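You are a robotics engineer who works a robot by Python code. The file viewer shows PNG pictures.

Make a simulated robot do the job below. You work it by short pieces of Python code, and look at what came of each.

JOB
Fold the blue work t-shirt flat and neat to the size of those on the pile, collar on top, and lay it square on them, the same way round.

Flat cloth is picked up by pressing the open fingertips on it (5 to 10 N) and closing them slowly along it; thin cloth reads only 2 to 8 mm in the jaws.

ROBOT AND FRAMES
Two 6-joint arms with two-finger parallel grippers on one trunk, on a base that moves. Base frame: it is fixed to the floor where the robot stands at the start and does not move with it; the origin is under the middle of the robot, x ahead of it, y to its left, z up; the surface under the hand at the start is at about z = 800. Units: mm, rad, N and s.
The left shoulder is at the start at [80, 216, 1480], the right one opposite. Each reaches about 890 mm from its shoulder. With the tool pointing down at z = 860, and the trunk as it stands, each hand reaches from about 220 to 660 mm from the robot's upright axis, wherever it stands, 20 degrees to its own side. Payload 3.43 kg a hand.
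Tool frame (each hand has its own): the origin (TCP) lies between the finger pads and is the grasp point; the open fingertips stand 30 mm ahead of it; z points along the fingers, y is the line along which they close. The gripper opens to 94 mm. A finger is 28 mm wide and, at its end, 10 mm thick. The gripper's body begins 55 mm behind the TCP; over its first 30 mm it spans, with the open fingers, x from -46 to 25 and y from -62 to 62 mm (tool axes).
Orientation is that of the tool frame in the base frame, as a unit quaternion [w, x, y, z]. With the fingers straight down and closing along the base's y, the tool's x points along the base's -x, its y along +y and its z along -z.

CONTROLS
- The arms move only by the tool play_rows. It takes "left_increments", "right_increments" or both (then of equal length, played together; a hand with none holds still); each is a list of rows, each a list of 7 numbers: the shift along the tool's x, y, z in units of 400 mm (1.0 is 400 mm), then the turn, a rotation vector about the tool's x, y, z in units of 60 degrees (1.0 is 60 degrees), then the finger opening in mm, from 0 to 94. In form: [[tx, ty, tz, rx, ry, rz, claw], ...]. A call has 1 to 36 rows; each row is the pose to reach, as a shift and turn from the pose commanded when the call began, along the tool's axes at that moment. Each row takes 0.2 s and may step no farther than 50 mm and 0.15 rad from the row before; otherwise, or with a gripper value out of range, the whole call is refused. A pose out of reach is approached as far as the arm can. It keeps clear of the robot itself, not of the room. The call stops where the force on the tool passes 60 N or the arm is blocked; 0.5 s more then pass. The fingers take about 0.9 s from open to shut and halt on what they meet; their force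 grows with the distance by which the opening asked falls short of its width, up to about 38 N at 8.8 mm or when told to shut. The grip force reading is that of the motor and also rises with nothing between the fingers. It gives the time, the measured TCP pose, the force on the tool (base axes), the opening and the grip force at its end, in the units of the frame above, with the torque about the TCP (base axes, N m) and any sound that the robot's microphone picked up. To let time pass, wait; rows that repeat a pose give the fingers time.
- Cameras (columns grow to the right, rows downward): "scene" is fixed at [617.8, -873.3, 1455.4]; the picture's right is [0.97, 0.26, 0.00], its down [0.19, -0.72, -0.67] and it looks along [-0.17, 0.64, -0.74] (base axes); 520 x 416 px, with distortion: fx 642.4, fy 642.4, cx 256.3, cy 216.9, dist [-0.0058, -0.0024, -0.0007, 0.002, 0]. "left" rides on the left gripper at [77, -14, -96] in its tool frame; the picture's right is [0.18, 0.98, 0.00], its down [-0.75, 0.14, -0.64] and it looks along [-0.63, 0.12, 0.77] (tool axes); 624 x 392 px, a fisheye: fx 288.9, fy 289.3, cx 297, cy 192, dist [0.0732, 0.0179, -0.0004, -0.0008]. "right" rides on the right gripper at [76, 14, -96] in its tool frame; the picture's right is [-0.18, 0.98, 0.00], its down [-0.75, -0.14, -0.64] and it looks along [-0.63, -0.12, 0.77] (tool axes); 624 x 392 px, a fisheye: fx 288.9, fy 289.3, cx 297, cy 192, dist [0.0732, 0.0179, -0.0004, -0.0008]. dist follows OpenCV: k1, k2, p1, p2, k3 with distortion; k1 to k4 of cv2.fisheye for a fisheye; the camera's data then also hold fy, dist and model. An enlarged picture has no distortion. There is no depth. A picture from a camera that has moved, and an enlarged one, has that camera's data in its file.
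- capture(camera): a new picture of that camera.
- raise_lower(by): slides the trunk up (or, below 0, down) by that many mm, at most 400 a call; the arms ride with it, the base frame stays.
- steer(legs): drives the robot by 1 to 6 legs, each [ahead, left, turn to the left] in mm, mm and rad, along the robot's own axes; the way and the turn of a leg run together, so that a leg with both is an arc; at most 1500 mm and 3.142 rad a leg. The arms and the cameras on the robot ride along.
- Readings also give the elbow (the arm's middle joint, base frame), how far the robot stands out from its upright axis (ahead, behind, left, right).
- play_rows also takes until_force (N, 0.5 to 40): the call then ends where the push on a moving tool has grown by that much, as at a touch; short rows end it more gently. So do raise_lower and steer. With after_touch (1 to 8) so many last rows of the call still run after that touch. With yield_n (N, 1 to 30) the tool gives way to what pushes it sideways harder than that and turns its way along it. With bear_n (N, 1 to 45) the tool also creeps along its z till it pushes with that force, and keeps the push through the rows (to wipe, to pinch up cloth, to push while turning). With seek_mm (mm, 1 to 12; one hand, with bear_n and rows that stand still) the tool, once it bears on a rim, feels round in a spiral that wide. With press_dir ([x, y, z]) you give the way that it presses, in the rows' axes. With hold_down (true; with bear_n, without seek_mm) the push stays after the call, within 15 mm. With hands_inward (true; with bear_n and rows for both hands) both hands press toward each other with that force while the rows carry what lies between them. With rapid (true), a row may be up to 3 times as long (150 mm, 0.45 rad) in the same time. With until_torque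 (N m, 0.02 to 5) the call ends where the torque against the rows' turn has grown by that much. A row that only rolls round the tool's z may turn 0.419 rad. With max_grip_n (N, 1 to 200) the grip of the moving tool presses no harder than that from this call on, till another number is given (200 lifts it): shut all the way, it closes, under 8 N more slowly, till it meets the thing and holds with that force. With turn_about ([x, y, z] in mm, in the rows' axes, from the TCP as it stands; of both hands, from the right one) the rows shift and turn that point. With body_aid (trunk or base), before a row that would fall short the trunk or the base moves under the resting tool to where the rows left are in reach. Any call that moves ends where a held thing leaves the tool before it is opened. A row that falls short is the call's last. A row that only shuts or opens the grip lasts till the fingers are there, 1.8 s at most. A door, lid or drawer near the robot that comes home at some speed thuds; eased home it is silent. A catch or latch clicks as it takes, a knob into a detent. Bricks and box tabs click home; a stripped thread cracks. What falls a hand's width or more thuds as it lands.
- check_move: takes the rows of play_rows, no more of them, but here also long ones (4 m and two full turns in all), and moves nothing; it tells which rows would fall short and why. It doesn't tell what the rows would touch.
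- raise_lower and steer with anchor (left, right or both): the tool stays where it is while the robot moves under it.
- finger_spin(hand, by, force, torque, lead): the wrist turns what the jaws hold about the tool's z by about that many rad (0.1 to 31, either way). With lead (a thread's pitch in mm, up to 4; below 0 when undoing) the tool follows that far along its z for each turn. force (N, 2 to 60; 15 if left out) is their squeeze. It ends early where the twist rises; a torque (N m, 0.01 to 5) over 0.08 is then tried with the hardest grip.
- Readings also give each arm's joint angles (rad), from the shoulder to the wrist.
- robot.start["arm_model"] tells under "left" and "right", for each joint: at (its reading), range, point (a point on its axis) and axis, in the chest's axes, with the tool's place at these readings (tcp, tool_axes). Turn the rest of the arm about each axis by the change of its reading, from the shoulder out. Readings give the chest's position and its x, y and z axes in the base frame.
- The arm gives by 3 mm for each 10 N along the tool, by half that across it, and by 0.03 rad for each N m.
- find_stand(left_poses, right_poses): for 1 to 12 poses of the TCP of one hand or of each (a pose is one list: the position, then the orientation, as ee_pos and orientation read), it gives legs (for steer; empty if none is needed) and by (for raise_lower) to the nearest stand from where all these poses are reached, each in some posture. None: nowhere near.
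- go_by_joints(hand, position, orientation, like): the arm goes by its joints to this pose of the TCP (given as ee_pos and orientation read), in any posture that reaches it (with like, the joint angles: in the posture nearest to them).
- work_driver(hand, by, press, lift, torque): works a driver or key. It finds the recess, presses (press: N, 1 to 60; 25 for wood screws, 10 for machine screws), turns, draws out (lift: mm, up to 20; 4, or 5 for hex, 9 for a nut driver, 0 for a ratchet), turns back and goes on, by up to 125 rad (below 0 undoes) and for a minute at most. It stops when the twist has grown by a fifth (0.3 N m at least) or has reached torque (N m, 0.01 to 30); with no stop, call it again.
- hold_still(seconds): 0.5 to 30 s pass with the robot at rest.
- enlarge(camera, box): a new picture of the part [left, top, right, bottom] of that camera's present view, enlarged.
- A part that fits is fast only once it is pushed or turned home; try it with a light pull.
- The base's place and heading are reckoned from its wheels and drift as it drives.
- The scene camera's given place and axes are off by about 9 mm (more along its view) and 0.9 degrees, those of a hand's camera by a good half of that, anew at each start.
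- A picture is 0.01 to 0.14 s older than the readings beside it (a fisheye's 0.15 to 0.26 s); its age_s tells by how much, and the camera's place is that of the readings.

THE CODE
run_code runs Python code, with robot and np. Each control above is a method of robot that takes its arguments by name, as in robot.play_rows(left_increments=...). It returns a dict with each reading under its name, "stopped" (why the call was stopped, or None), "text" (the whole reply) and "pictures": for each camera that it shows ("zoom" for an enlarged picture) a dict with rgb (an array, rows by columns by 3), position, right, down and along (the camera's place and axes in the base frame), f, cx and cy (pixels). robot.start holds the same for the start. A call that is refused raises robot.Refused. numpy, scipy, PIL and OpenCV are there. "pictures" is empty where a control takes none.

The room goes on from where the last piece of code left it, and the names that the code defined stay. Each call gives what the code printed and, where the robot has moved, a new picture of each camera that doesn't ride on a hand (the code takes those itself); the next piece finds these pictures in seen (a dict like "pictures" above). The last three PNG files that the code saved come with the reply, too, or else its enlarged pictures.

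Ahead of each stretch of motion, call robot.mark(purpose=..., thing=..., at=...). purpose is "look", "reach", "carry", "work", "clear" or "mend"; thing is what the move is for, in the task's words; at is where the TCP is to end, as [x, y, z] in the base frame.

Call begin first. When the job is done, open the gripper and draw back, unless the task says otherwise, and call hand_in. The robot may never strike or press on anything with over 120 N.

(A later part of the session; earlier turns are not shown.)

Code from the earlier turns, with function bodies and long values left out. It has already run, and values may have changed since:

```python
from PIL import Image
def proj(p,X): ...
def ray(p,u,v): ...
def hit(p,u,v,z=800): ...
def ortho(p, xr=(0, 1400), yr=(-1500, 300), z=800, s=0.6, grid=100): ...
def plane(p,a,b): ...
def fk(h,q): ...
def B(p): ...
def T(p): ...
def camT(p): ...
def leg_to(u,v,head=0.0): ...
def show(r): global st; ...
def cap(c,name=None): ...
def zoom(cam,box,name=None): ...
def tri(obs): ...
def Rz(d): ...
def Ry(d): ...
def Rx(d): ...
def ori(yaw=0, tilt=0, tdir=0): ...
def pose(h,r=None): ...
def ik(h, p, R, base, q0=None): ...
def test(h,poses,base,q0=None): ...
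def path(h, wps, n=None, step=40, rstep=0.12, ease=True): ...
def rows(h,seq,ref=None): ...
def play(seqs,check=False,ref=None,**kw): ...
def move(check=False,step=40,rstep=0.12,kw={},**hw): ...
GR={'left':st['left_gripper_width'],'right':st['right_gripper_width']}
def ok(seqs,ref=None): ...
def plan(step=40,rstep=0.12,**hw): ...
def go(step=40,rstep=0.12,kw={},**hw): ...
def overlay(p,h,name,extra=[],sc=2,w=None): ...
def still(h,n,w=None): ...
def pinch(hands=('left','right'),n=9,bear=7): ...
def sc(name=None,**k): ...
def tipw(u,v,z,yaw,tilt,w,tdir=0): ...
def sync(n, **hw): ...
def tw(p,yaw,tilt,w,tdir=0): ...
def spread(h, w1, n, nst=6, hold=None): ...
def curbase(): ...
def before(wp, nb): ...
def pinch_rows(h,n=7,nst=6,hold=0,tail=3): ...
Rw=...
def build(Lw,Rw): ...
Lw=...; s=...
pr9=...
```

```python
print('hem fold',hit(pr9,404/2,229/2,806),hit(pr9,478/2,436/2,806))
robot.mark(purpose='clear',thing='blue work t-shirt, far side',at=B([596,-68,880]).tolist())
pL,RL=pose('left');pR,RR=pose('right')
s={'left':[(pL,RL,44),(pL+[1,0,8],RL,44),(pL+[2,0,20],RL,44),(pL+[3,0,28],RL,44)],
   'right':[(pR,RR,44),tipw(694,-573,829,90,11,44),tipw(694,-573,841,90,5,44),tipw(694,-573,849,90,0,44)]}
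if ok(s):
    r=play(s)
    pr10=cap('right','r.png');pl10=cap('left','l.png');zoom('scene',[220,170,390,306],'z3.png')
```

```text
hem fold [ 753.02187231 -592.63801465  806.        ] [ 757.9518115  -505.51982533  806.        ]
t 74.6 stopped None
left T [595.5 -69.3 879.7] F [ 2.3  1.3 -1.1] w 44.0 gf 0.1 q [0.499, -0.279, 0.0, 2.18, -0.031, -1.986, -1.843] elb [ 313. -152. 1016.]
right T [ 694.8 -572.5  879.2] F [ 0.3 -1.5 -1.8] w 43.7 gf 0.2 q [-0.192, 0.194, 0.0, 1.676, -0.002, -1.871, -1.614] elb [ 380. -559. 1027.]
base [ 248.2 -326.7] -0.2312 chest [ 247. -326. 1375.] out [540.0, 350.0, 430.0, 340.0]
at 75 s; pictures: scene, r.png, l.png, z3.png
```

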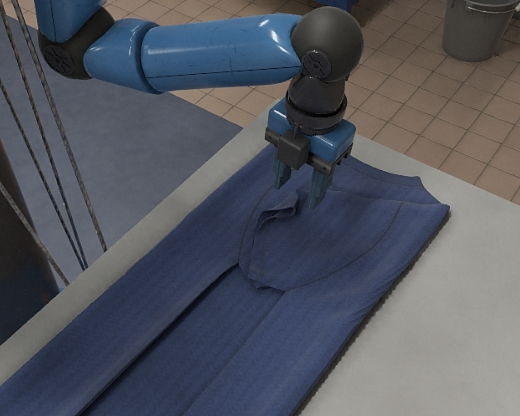

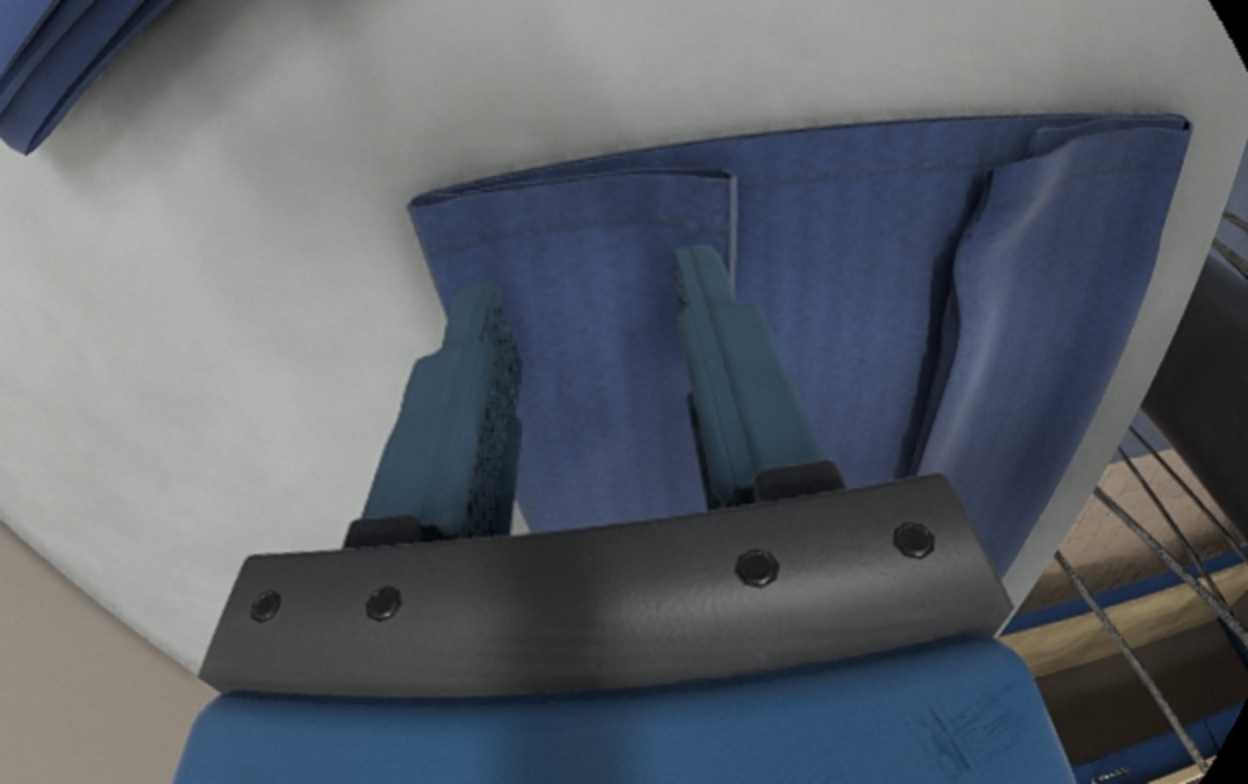

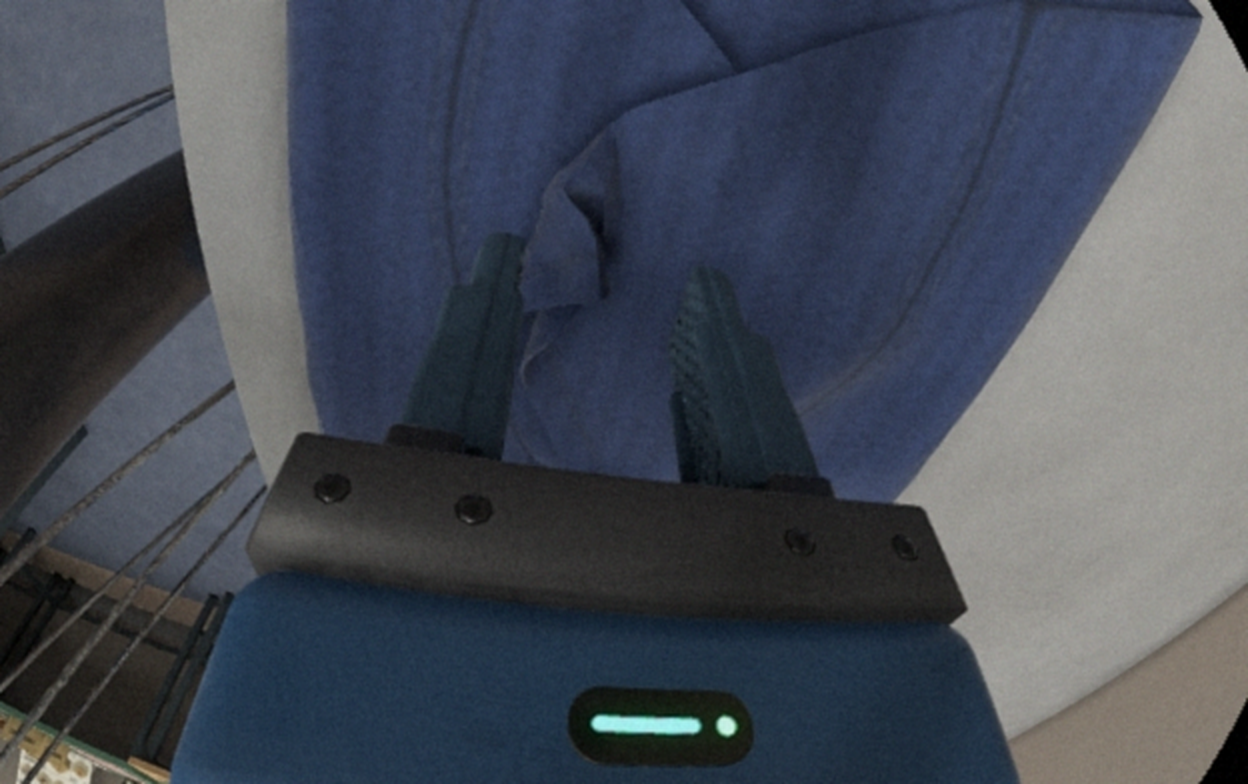

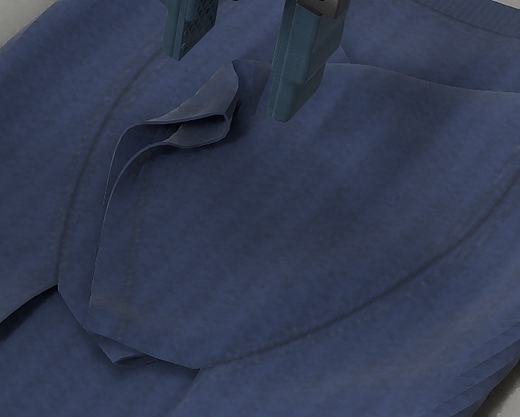

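```python
print([np.round(hit(pl10,u/2,v/2,815)) for u,v in [(604,297),(527,312),(612,130),(545,195),(620,200)]])
s=plan(left=[tipw(620,-70,838,-90,-3,14),tipw(621,-70,818,-90,-2.5,12)])
s2={'left':s['left']+[tipw(621,-70,807,-90,-2.5,12),tipw(600,-70,807,-90,-2.5,54),tipw(585,-70,807,-90,-2.5,84)]}
print(ok(s2))
```

```text
[array([597., -89., 815.]), array([ 573., -101.,  815.]), array([589., -35., 815.]), array([573., -58., 815.]), array([595., -55., 815.])]
left hand would fall short: row 6 (row 6: the arm would meet the robot's body; short by 8.0 mm and 0.0 rad; no clear posture reaches the last pose from here; it does with the base 0.0 mm ahead and 100.0 to the left; it does with the tool turned by [0.244, 0.105, -0.017] rad about the base axes; with body_aid the robot looks for a place from which the rows are in reach)
False
at 75 s; pictures: scene
```

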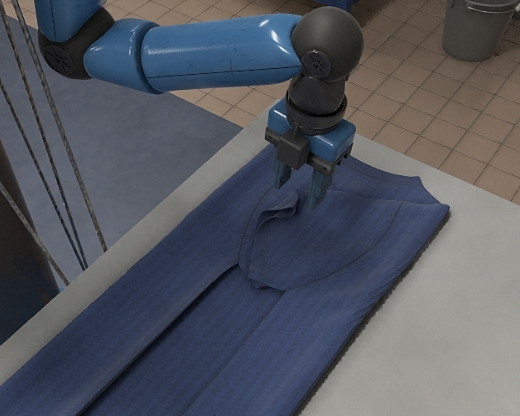

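```python
def tipR(p,R,w): return (np.array(p,float)-30*R[:,2],R,w)
Rl=Rx(12)@ori(-90,-2.5)
s=plan(left=[tipR([620,-70,840],Rl,14),tipR([620,-70,818],Rl,12)])
s2={'left':s['left']+[tipR([620,-70,809],Rl,12),tipR([600,-70,809],Rl,54),tipR([585,-70,809],Rl,82)]}
if ok(s2):
    robot.mark(purpose='mend',thing='blue work t-shirt, turned-back tip of the far sleeve',at=B([586,-76,838]).tolist())
    r=play(s)
    r=robot.play_rows(left_increments=spread('left',82,14,6,+1),bear_n=5);GR['left']=82;show(r)
    cap('left','l.png');zoom('scene',[220,170,390,306],'z3.png')
```

```text
t 76.0 stopped None
left T [621.1 -76.1 846.7] F [ 0.9  2.5 -0.2] w 11.8 gf 0.1 q [0.298, -0.271, 0.0, 2.056, -0.218, -1.815, -1.681] elb [ 313. -139. 1016.]
right T [ 694.6 -572.5  879. ] F [ 0.4 -1.3 -1.7] w 43.7 gf 0.0 q [-0.192, 0.194, 0.0, 1.676, -0.002, -1.869, -1.614] elb [ 380. -559. 1026.]
base [ 248.2 -326.7] -0.2312 chest [ 247. -326. 1375.] out [540.0, 350.0, 410.0, 340.0]
t 80.7 stopped None
left T [586.8 -73.8 839.7] F [1.7 0.9 4.1] w 82.2 gf 0.6 q [0.325, -0.375, 0.0, 2.112, -0.213, -1.754, -1.691] elb [ 277. -144. 1024.]
right T [ 694.4 -572.8  879. ] F [ 0.2 -1.4 -1.8] w 43.7 gf 0.0 q [-0.192, 0.194, 0.0, 1.676, -0.002, -1.869, -1.614] elb [ 380. -559. 1026.]
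base [ 248.2 -326.7] -0.2312 chest [ 247. -327. 1375.] out [540.0, 350.0, 400.0, 340.0]
at 81 s; pictures: scene, l.png, z3.png
```

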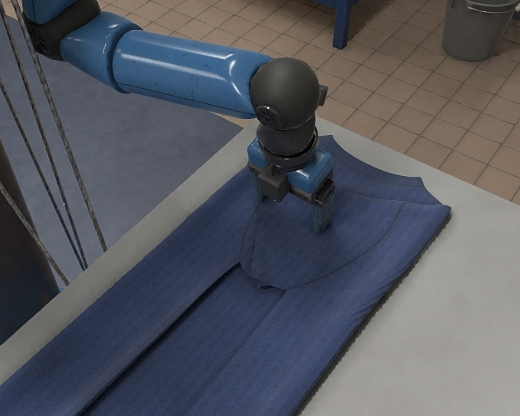

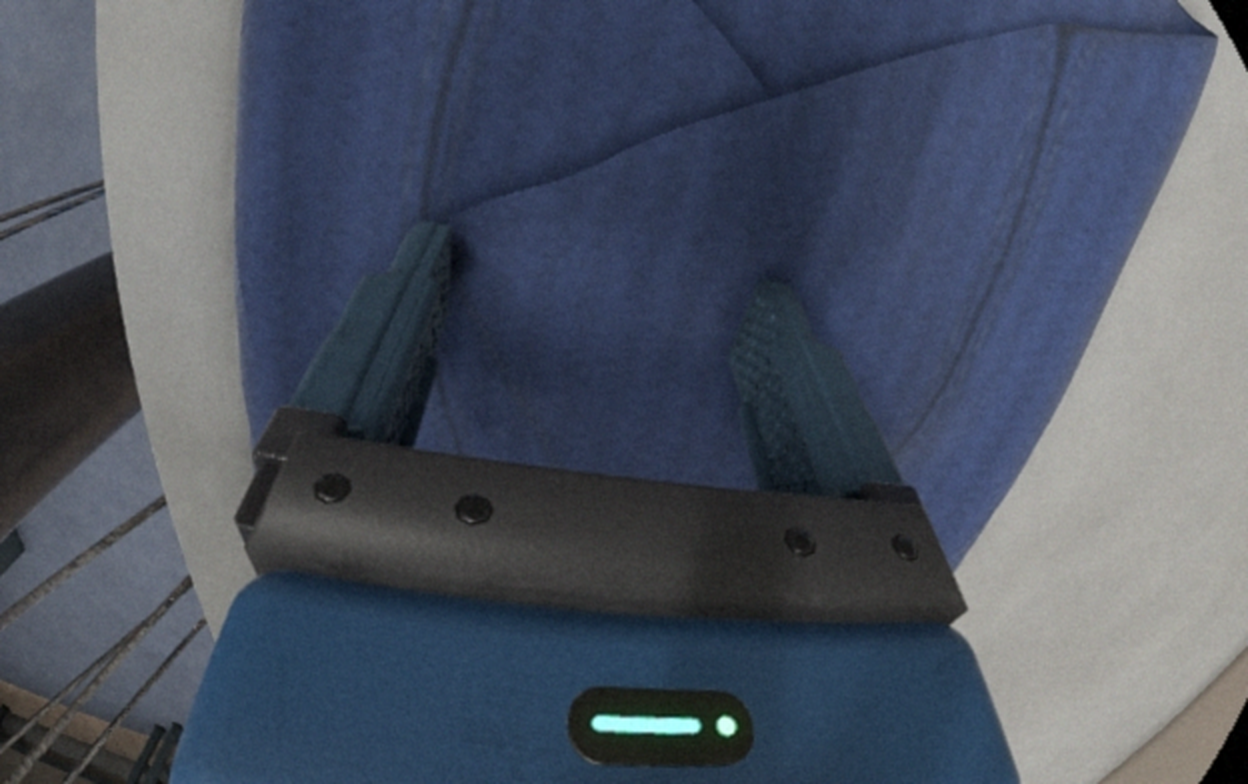

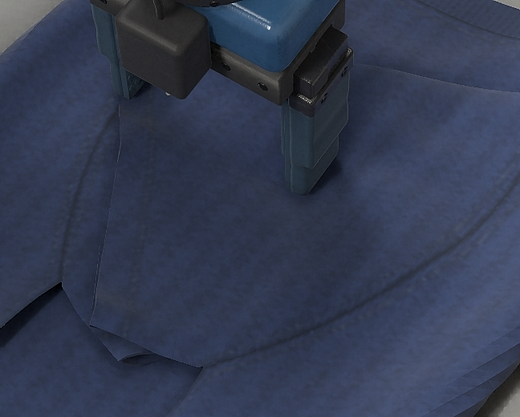

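```python
robot.mark(purpose='reach',thing='blue work t-shirt, hem corners',at=B([700,-566,834]).tolist())
r=robot.raise_lower(by=125);show(r)
s11=sc('o.png',xr=(400,950),yr=(-550,150),s=1.5,z=805);pr11=cap('right');ortho(pr11,xr=(400,950),yr=(-700,-300),s=1.5,z=805,grid=50).save('o2.png')
def chk(nb,**hw):
    a={h+'_increments':rows(h,[before(w,nb) for w in ws]) for h,ws in hw.items()}
    print(nb,robot.check_move(**a)['text'][:700])
for A,Bs in [((160,-600,35,1500),(160,-170,35,1500)),((140,-640,30,1500),(160,-170,35,1500))]:
    LA=[tipw(522,-566,850,0,0,36),tipw(522,-566,802,0,0,36),tipw(522,-530,900,0,0,0),tipw(522,-470,985,0,0,0)]
    RA=[tipw(702,-566,850,0,0,36),tipw(702,-566,802,0,0,36),tipw(702,-530,900,0,0,0),tipw(702,-470,985,0,0,0)]
    test('left',[w[:2] for w in LA],A);test('right',[w[:2] for w in RA],A)
    LB=[tipw(522,-50,985,0,0,0),tipw(522,15,830,0,0,0),tipw(497,40,805,0,0,0)]
    RB=[tipw(702,-50,985,0,0,0),tipw(702,15,830,0,0,0),tipw(727,40,805,0,0,0)]
    test('left',[w[:2] for w in LB],Bs);test('right',[w[:2] for w in RB],Bs)
```

```text
t 83.2 stopped None
left T [585.7 -73.9 962.5] F [2.2 0.5 0.4] w 82.2 gf 0.1 q [0.321, -0.374, 0.0, 2.105, -0.215, -1.758, -1.689] elb [ 277. -143. 1149.]
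right T [ 694.1 -572.7 1003.2] F [-0.4 -0.8 -0.2] w 43.7 gf 0.1 q [-0.192, 0.192, 0.0, 1.674, -0.002, -1.868, -1.614] elb [ 380. -559. 1151.]
base [ 248.2 -326.7] -0.2312 chest [ 247. -326. 1500.] out [540.0, 350.0, 400.0, 340.0]
left [ 522. -566.  880.] err 0.0 q [-1.03  0.33  1.09  0.   -1.42  0.42] elb [ 241. -440. 1169.]
left [ 522. -566.  832.] err 0.0 q [-1.03  0.4   0.82  0.   -1.22  0.42] elb [ 261. -449. 1181.]
left [ 522. -530.  930.] err 0.0 q [-0.96  0.26  1.35  0.   -1.61  0.35] elb [ 222. -421. 1159.]
left [ 522. -470. 1015.] err 0.0 q [-0.83  0.23  1.66 -0.   -1.89  0.22] elb [ 216. -403. 1155.]
right [ 702. -566.  880.] err 0.0 q [ 0.17  0.11  1.4   0.   -1.5   0.44] elb [ 417. -699. 1144.]
right [ 702. -566.  832.] err 0.0 q [ 0.17  0.15  1.19  0.   -1.34  0.44] elb [ 430. -693. 1147.]
right [ 702. -530.  930.] err 0.0 q [ 0.09  0.14  1.51  0.   -1.65  0.52] elb [ 424. -688. 1146.]
right [ 702. -470. 1015.] err 0.0 q [-0.03  0.25  1.63  0.   -1.88  0.64] elb [ 450. -656. 1158.]
left [ 522.  -50. 1015.] err 0.0 q [-0.85  0.23  1.66 -0.   -1.89  0.24] elb [ 218.   24. 1156.]
left [522.  15. 860.] err 0.0 q [-0.7   0.22  1.18 -0.   -1.4   0.09] elb [ 216.   42. 1155.]
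left [497.  40. 835.] err 0.0 q [-0.64  0.16  1.18 -0.   -1.34  0.03] elb [ 196.   50. 1148.]
right [ 702.  -50. 1015.] err 0.0 q [-0.01  0.23  1.65  0.   -1.89  0.62] elb [ 447. -231. 1156.]
right [702.  15. 860.] err 0.0 q [-0.12  0.4   0.91  0.   -1.32  0.73] elb [ 480. -184. 1181.]
right [727.  40. 835.] err 1.7 q [-0.12  0.73  0.22  0.   -0.95  0.73] elb [ 549. -120. 1256.]
left [ 522. -566.  880.] err 0.0 q [-0.87  0.29  1.16  0.   -1.44  0.35] elb [ 230. -460. 1163.]
left [ 522. -566.  832.] err 0.0 q [-0.87  0.35  0.91  0.   -1.25  0.35] elb [ 249. -467. 1172.]
left [ 522. -530.  930.] err 0.0 q [-0.79  0.23  1.4  -0.   -1.62  0.27] elb [ 215. -445. 1155.]
left [ 522. -470. 1015.] err 0.0 q [-0.66  0.21  1.69 -0.   -1.9   0.13] elb [ 212. -428. 1153.]
right [ 702. -566.  880.] err 0.0 q [ 0.    0.27  1.17  0.   -1.45  0.52] elb [ 433. -720. 1161.]
right [ 702. -566.  832.] err 0.0 q [ 0.    0.33  0.93  0.   -1.26  0.52] elb [ 450. -711. 1170.]
right [ 702. -530.  930.] err 0.0 q [-0.06  0.31  1.28  0.   -1.59  0.59] elb [ 437. -707. 1166.]
right [ 702. -470. 1015.] err 0.0 q [-0.16  0.42  1.38  0.   -1.8   0.69] elb [ 457. -672. 1184.]
left [ 522.  -50. 1015.] err 0.0 q [-0.85  0.23  1.66 -0.   -1.89  0.24] elb [ 218.   24. 1156.]
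left [522.  15. 860.] err 0.0 q [-0.7   0.22  1.18 -0.   -1.4   0.09] elb [ 216.   42. 1155.]
left [497.  40. 835.] err 0.0 q [-0.64  0.16  1.18 -0.   -1.34  0.03] elb [ 196.   50. 1148.]
right [ 702.  -50. 1015.] err 0.0 q [-0.01  0.23  1.65  0.   -1.89  0.62] elb [ 447. -231. 1156.]
right [702.  15. 860.] err 0.0 q [-0.12  0.4   0.91  0.   -1.32  0.73] elb [ 480. -184. 1181.]
right [727.  40. 835.] err 1.7 q [-0.12  0.73  0.22  0.   -0.95  0.73] elb [ 549. -120. 1256.]
at 83 s; pictures: scene, o.png, o2.png
```

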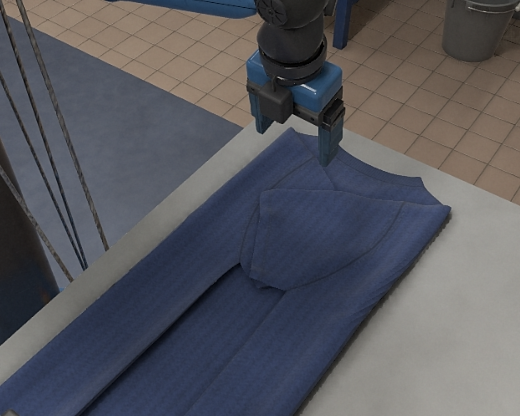

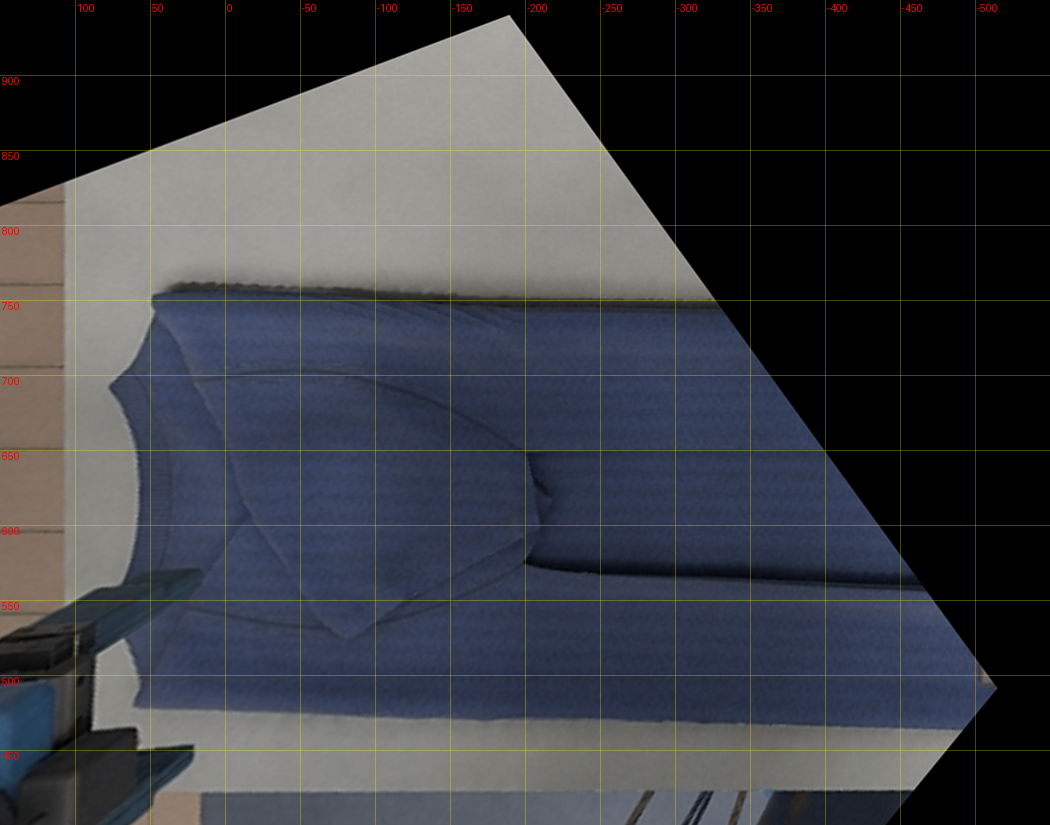

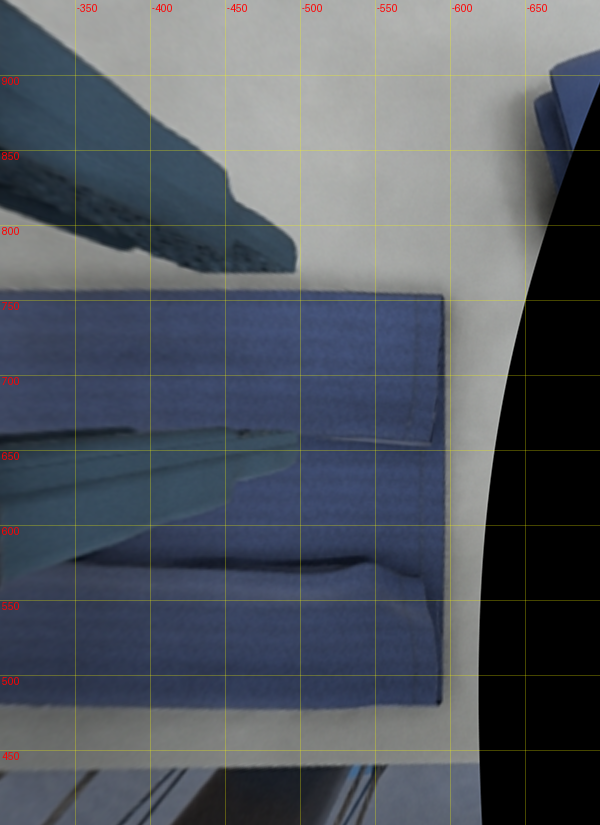

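```python
A=(165,-610,33,1500);Bs=(175,-150,36,1500)
chk(A,left=[tipw(560,-400,960,-40,0,36),tipw(522,-566,870,0,0,36),tipw(522,-566,802,0,0,36),tipw(522,-530,900,0,0,0),tipw(522,-480,985,0,0,0)],
      right=[tipw(740,-640,960,60,0,36),tipw(706,-566,870,0,0,36),tipw(706,-566,802,0,0,36),tipw(706,-530,900,0,0,0),tipw(706,-480,985,0,0,0)])
chk(Bs,left=[tipw(560,60,960,-40,0,36),tipw(528,-30,985,0,0,0),tipw(530,15,830,0,0,0),tipw(505,40,805,0,0,60),tipw(505,0,1000,0,0,0),tipw(505,0,1150,0,35,0,90)],
       right=[tipw(740,-180,960,60,0,36),tipw(712,-30,985,0,0,0),tipw(714,15,830,0,0,0),tipw(735,40,805,0,0,60),tipw(735,0,1000,0,0,0),tipw(735,0,1150,0,35,0,90)])
```

```text
(165, -610, 33, 1500) every row is in reach
(175, -150, 36, 1500) left hand would fall short: row 6 (row 6: joint 5 at its end (1 is at the shoulder); short by 133.0 mm and 0.576 rad; no clear posture reaches the last pose from here; it does with the base -212.0 mm ahead and -212.0 to the left; with body_aid the robot looks for a place from which the rows are in reach)
at 83 s; pictures: scene
```

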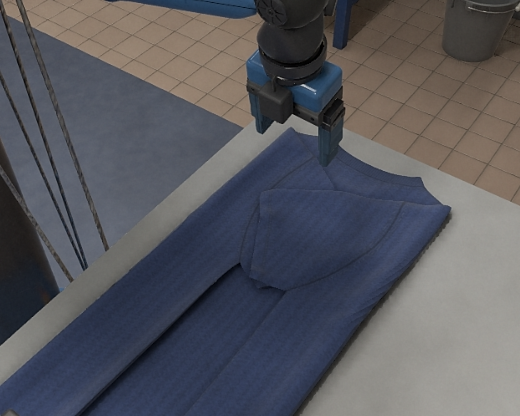

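```python
r=robot.steer(legs=[leg_to(A[0],A[1],np.radians(A[2]))]);show(r)
assert not r['stopped']
r=go(left=[tipw(430,-400,930,-18,0,55),tipw(524,-566,850,0,0,38)],right=[tipw(690,-520,930,160,0,40),tipw(698,-566,850,180,0,38)])
pr12=cap('right');pl12=cap('left');overlay(pr12,'right','r.png');overlay(pl12,'left','l.png')
```

```text
t 85.6 stopped None
left T [ 223.5 -201.1  963.8] F [1.4 2.8 0. ] w 82.2 gf 0.0 q [0.321, -0.374, 0.0, 2.107, -0.215, -1.756, -1.689] elb [  53. -466. 1149.]
right T [ 650.7 -480.6 1004.2] F [ 0.3 -0.2  0. ] w 43.7 gf 0.1 q [-0.192, 0.192, 0.0, 1.676, -0.002, -1.868, -1.614] elb [ 417. -689. 1151.]
base [ 161.1 -616.5] 0.5418 chest [ 159. -620. 1500.] out [540.0, 390.0, 400.0, 340.0]
t 89.3 stopped None
left T [ 523.9 -564.9  879.4] F [ 1.2  0.5 -0.8] w 38.4 gf 0.1 q [-0.946, 0.271, 0.0, 1.176, 0.002, -1.445, 0.4] elb [ 237. -442. 1161.]
right T [ 697.9 -565.   880.3] F [ 0.6 -1.  -0.4] w 37.5 gf 0.1 q [0.044, 0.161, 0.0, 1.328, -0.002, -1.487, -2.639] elb [ 422. -715. 1148.]
base [ 162.1 -619.6] 0.5338 chest [ 159. -617. 1500.] out [570.0, 390.0, 380.0, 340.0]
at 89 s; pictures: scene, r.png, l.png
```

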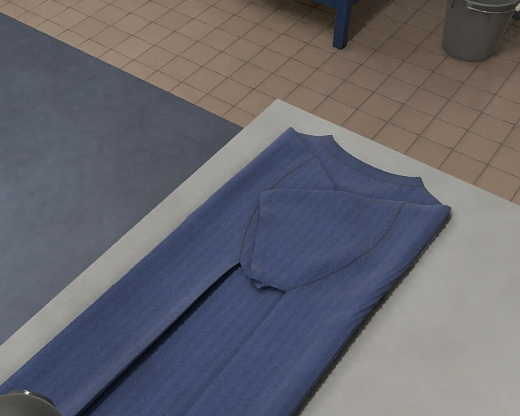

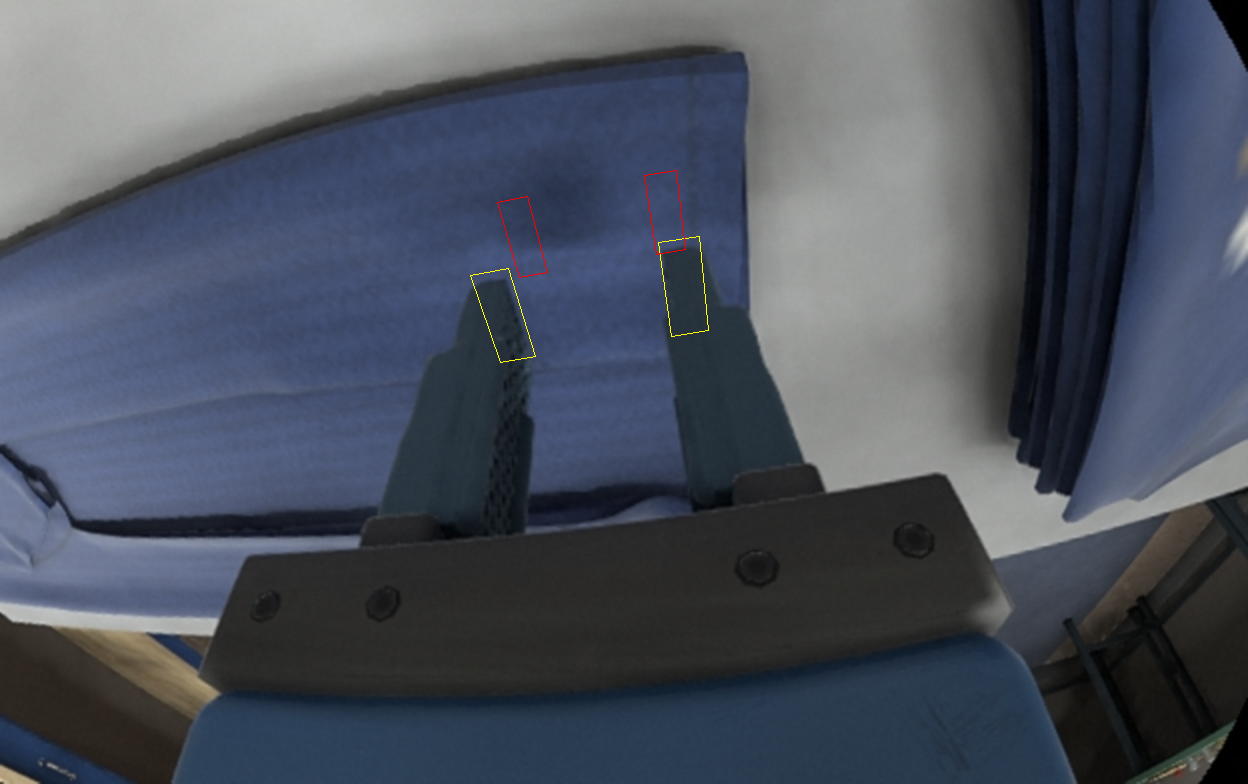

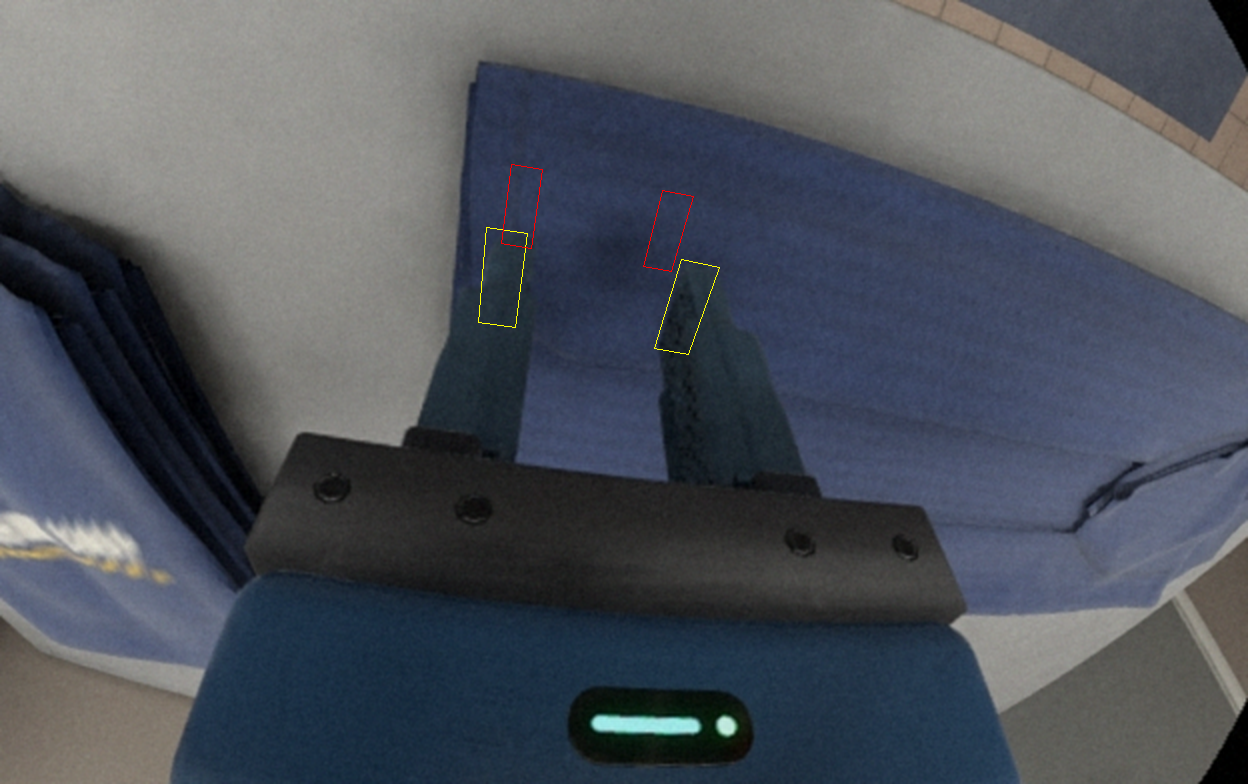

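```python
def pts(p,lst,z,sc=2): return [np.round(hit(p,u/sc,v/sc,z)[:2],1).tolist() for u,v in lst]
print('R hem edge',pts(pr12,[(746,53),(748,150),(749,300)],803),'far fold',pts(pr12,[(740,53),(400,103),(0,250)],806))
print('L hem edge',pts(pl12,[(479,62),(470,85),(462,180),(452,300)],803),'near fold',pts(pl12,[(485,62),(850,158),(1247,322)],808),'table',pts(pl12,[(893,0),(1247,197)],800))
a=ortho(pl12,xr=(400,800),yr=(-750,-300),z=804,s=1.6,grid=50);b=ortho(pr12,xr=(400,800),yr=(-750,-300),z=804,s=1.6,grid=50)
c=Image.new('RGB',(a.width*2,a.height));c.paste(a,(0,0));c.paste(b,(a.width,0));c.save('o.png')
```

```text
R hem edge [[744.7, -618.5], [715.2, -616.9], [660.4, -614.6]] far fold [[745.4, -616.2], [750.6, -517.7], [754.2, -321.0]]
L hem edge [[480.0, -606.5], [487.1, -608.5], [517.2, -608.5], [562.8, -609.6]] near fold [[478.9, -604.0], [484.2, -492.0], [489.1, -241.0]] table [[435.7, -492.9], [439.5, -293.6]]
at 89 s; pictures: o.png
```

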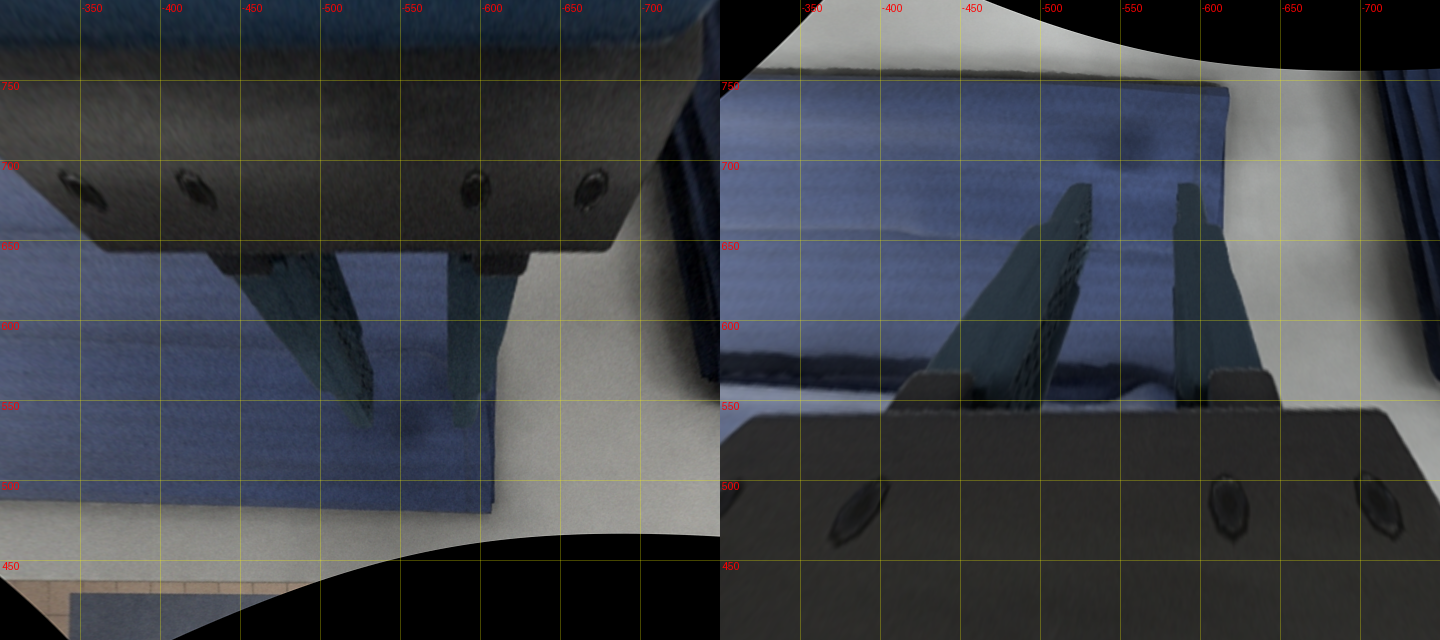

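```python
r=go(left=[tipw(528,-579,815,-1.5,0,38)],right=[tipw(697,-586,815,178.5,0,38)])
def pinch_rows(h,ws,nst=6,hold=0,tail=3,wend=6):
    w0=GR[h];out=[[0,0,0,0,0,0,float(w0)]]*nst
    ws=[w0]+list(ws)
    for i in range(1,len(ws)):
        out.append([0,hold*((w0-max(ws[i-1],wend))/2+0.3)/400,0,0,0,0,float(ws[i])])
    for i in range(tail): out.append([0,hold*((w0-wend)/2+0.3)/400,0,0,0,0,0.])
    return out
robot.mark(purpose='work',thing='blue work t-shirt, fold the hem up to the collar',at=B([710,15,850]).tolist())
ws=[33,28,23,18,13,0]
r=robot.play_rows(left_increments=pinch_rows('left',ws,7,+1),right_increments=pinch_rows('right',ws,7,-1),bear_n=8)
GR['left']=0;GR['right']=0;show(r)
zoom('right',[230,20,400,190],'z1.png');zoom('left',[220,20,390,190],'z2.png');
```

```text
t 91.0 stopped None
left T [ 528.1 -578.5  845.2] F [-0.7  2.1  0. ] w 38.4 gf 0.1 q [-0.97, 0.342, 0.0, 0.958, 0.0, -1.3, 0.407] elb [ 259. -456. 1171.]
right T [ 698.3 -585.7  844.7] F [ 1.9 -0.8  0.1] w 37.5 gf 0.0 q [0.089, 0.166, 0.0, 1.208, -0.003, -1.377, -2.669] elb [ 425. -719. 1149.]
base [ 162.1 -619.6] 0.5338 chest [ 159. -617. 1500.] out [560.0, 390.0, 380.0, 340.0]
t 95.1 stopped None
left T [ 529.4 -563.5  834.7] F [ 1.1 -0.2  5.8] w 3.1 gf 4.1 q [-0.935, 0.346, 0.0, 0.916, 0.002, -1.26, 0.37] elb [ 261. -452. 1172.]
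right T [ 698.7 -569.3  834.5] F [-0.2 -3.4  8.6] w 4.3 gf 38.1 q [0.051, 0.208, 0.0, 1.115, -0.007, -1.326, -2.627] elb [ 436. -708. 1153.]
base [ 162.1 -619.6] 0.5338 chest [ 157. -617. 1500.] out [570.0, 390.0, 380.0, 340.0]
at 95 s; pictures: scene, z1.png, z2.png
```

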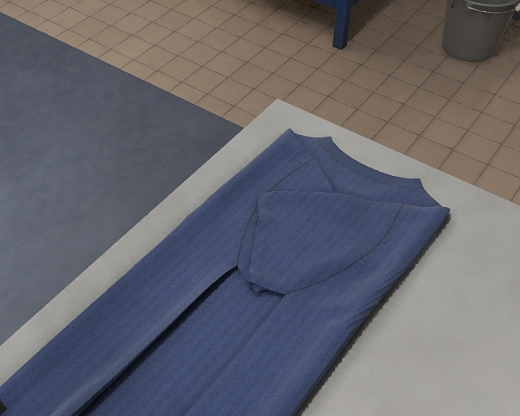

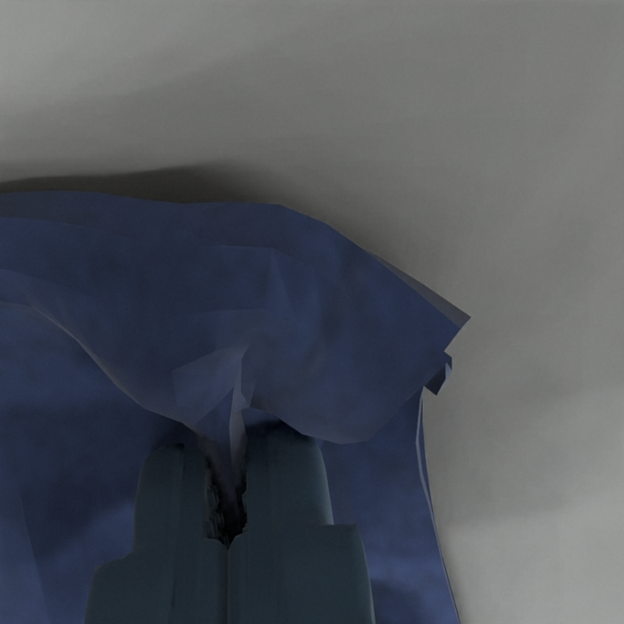

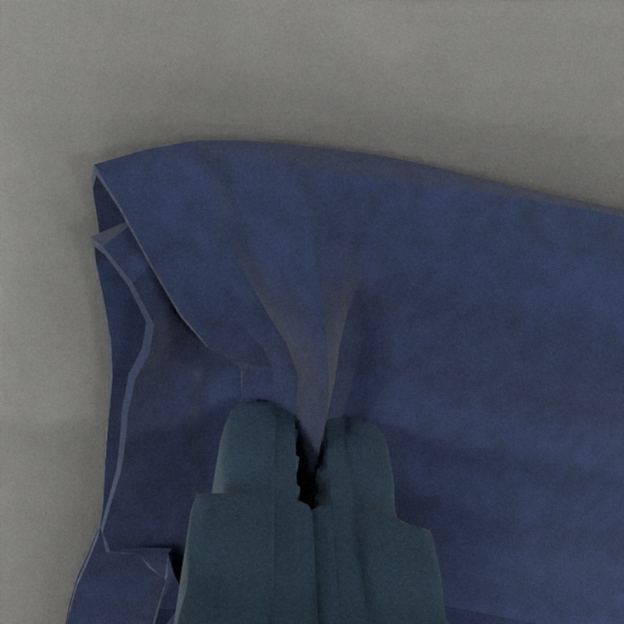

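```python
robot.mark(purpose='mend',thing='blue work t-shirt, hem corners (only the top layer was caught)',at=B([528,-592,836]).tolist())
GR['left']=4;GR['right']=4
def spread2(h,ws,hold):
    w0=GR[h];ws=[w0]+list(ws);out=[]
    for i in range(1,len(ws)): out.append([0,-hold*((ws[i-1]-w0)/2+0.3)/400,0,0,0,0,float(ws[i])])
    out.append([0,-hold*((ws[-1]-w0)/2)/400,0,0,0,0,float(ws[-1])]);return out
ws=[13,19,25,31,37,43,48]
r=robot.play_rows(left_increments=spread2('left',ws,+1),right_increments=spread2('right',ws,-1),bear_n=5)
GR['left']=48;GR['right']=48;show(r)
zr=zoom('right',[230,20,400,190],'z1.png');zl=zoom('left',[220,20,390,190],'z2.png');
```

```text
t 97.4 stopped None
left T [ 528.4 -583.9  834.9] F [-0.6  4.7  7.1] w 47.7 gf 0.1 q [-0.981, 0.37, 0.0, 0.878, -0.002, -1.246, 0.417] elb [ 266. -461. 1176.]
right T [ 698.7 -590.1  834.4] F [0.7 0.8 3.1] w 48.4 gf 0.3 q [0.101, 0.173, 0.0, 1.162, 0.002, -1.337, -2.683] elb [ 428. -718. 1149.]
base [ 162.1 -619.6] 0.5338 chest [ 158. -616. 1500.] out [560.0, 390.0, 380.0, 340.0]
at 97 s; pictures: scene, z1.png, z2.png
```

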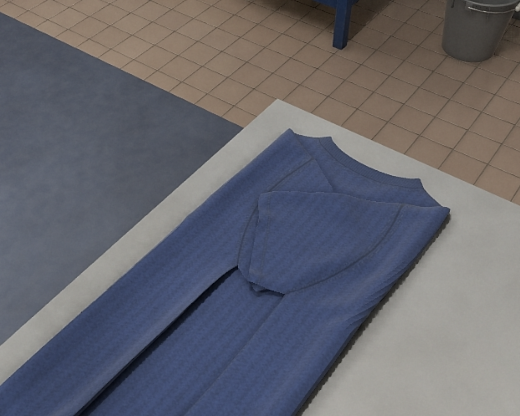

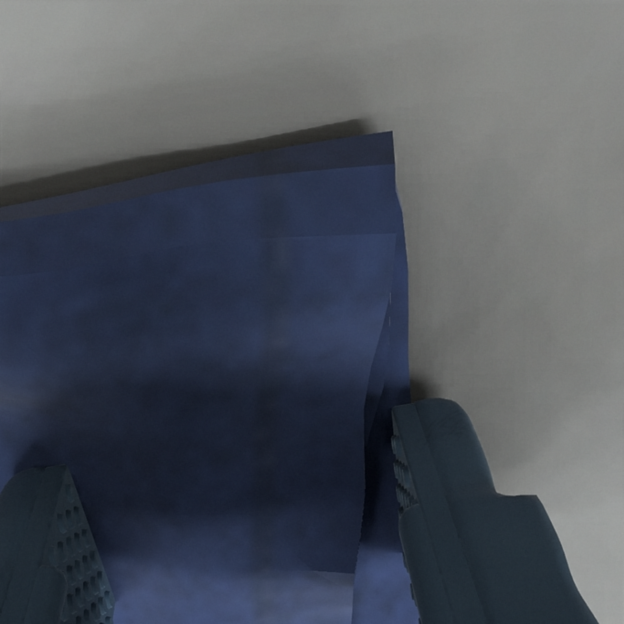

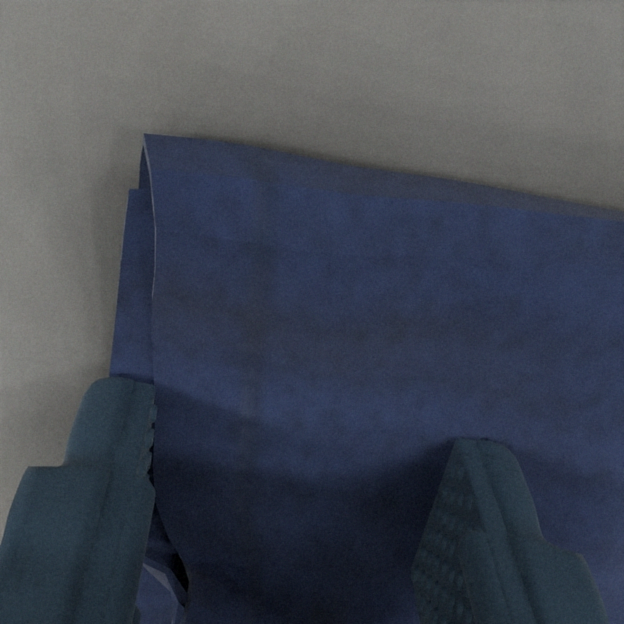

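```python
def edgepose(E,ddeg,yaw,w,drop,maxt=12):
    th=min(np.degrees(np.arcsin(min(1,drop/max(w,1)))),maxt)
    R=ori(yaw,th,ddeg);d=np.array([np.cos(np.radians(ddeg)),np.sin(np.radians(ddeg)),0])
    a=np.cos(np.radians(th))*d+np.sin(np.radians(th))*np.array([0,0,1.])
    return np.array(E,float)-a*w/2-30*R[:,2],R
def pushpinch(h,E,ddeg,yaw,ws,drop,nst=6,tail=3,wend=7,maxt=12):
    w0=GR[h];ref=edgepose(E,ddeg,yaw,w0,drop,maxt)
    seq=[(*ref,w0)]*nst;ws=[w0]+list(ws)
    for i in range(1,len(ws)): seq.append((*edgepose(E,ddeg,yaw,max(ws[i-1]-0.6,wend),drop,maxt),ws[i]))
    seq+=[(*edgepose(E,ddeg,yaw,wend,drop,maxt),0)]*tail
    return rows(h,seq,ref)
EL=[528,-569,811];ER=[698,-572,811]
pL,RL=pose('left');pR,RR=pose('right')
s={'left':[(pL+[0,0,5],RL,48),(pL+[0,-3,10],RL,48),(edgepose(EL,88.5,-1.5,48,3.3)[0]+[0,0,3],edgepose(EL,88.5,-1.5,48,3.3)[1],48),(*edgepose(EL,88.5,-1.5,48,3.3),48)],
   'right':[(pR+[0,0,5],RR,48),(pR+[0,-2,10],RR,48),(edgepose(ER,88.5,178.5,48,3.3)[0]+[0,0,3],edgepose(ER,88.5,178.5,48,3.3)[1],48),(*edgepose(ER,88.5,178.5,48,3.3),48)]}
assert ok(s)
r=play(s)
robot.mark(purpose='work',thing='blue work t-shirt, fold the hem up to the collar',at=B([710,15,850]).tolist())
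ws=[43,38,33,28,23,18,13,0]
r=robot.play_rows(left_increments=pushpinch('left',EL,88.5,-1.5,ws,3.3),right_increments=pushpinch('right',ER,88.5,178.5,ws,3.3),bear_n=8)
GR['left']=0;GR['right']=0;show(r)
zr=zoom('right',[230,20,420,210],'z1.png');zl=zoom('left',[200,20,390,210],'z2.png');
```

```text
left hand would fall short: row 3, 4 (row 3: the arm would meet the robot's body; short by 7.0 mm and 0.052 rad; no clear posture reaches the last pose from here; it does with the base 0.0 mm ahead and -100.0 to the left; it does with the tool turned by [-0.244, -0.105, -0.017] rad about the base axes; with body_aid the robot looks for a place from which the rows are in reach)
Traceback (most recent call last):
  File "code47", line 17, in <module>
    assert ok(s)
           ~~^^^
AssertionError
at 97 s; pictures: scene
```

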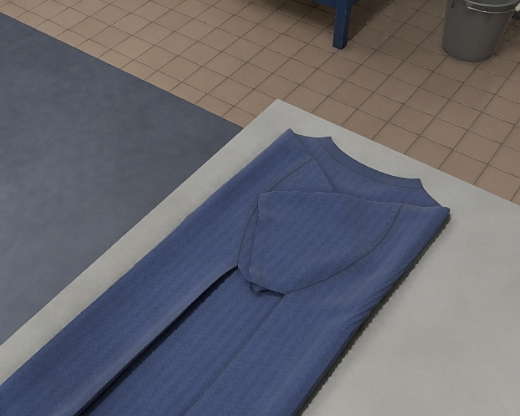

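```python
A2=(155,-705,30.5,1500)
chk(A2,left=[(*edgepose([528,-569,804],88.5,-1.5,w,3.3),w) for w in (48,25,7)],right=[(*edgepose([698,-572,804],88.5,178.5,w,3.3),w) for w in (48,25,7)])
s={'left':[(pL+[0,0,6],RL,48),(pL+[0,-3,16],RL,48),(pL+[0,-5,20],RL,48)],'right':[(pR+[0,0,6],RR,48),(pR+[0,-3,16],RR,48),(pR+[0,-5,20],RR,48)]}
assert ok(s)
r=play(s)
r=robot.steer(legs=[leg_to(A2[0],A2[1],np.radians(A2[2]))],anchor='both');show(r)
zr=zoom('right',[230,20,420,210]);zl=zoom('left',[200,20,390,210]);overlay(zr,'right','z1.png',sc=1);overlay(zl,'left','z2.png',sc=1)
```

```text
(155, -705, 30.5, 1500) every row is in reach
t 98.9 stopped None
left T [ 529.3 -588.6  852.2] F [0.5 2.1 0.2] w 48.0 gf 0.0 q [-0.99, 0.351, 0.0, 0.969, 0.0, -1.316, 0.424] elb [ 260. -459. 1172.]
right T [ 697.9 -596.3  852.2] F [ 0.8 -1.2 -1. ] w 48.4 gf 0.1 q [0.112, 0.147, 0.0, 1.257, -0.005, -1.41, -2.691] elb [ 420. -723. 1147.]
base [ 162.1 -619.6] 0.5338 chest [ 159. -617. 1500.] out [560.0, 390.0, 380.0, 340.0]
t 101.2 stopped None
left T [ 529.  -592.   852.7] F [-1.7  0.9 -0.7] w 48.0 gf 0.1 q [-0.805, 0.264, 0.0, 1.098, 0.0, -1.36, 0.239] elb [ 236. -512. 1160.]
right T [ 698.3 -599.2  851.9] F [-0.1 -1.2  0.3] w 48.4 gf 0.0 q [-0.059, 0.305, 0.0, 1.035, -0.003, -1.349, -2.52] elb [ 451. -767. 1166.]
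base [ 154.3 -708.5] 0.5438 chest [ 153. -706. 1500.] out [610.0, 360.0, 350.0, 350.0]
at 101 s; pictures: scene, z1.png, z2.png
```

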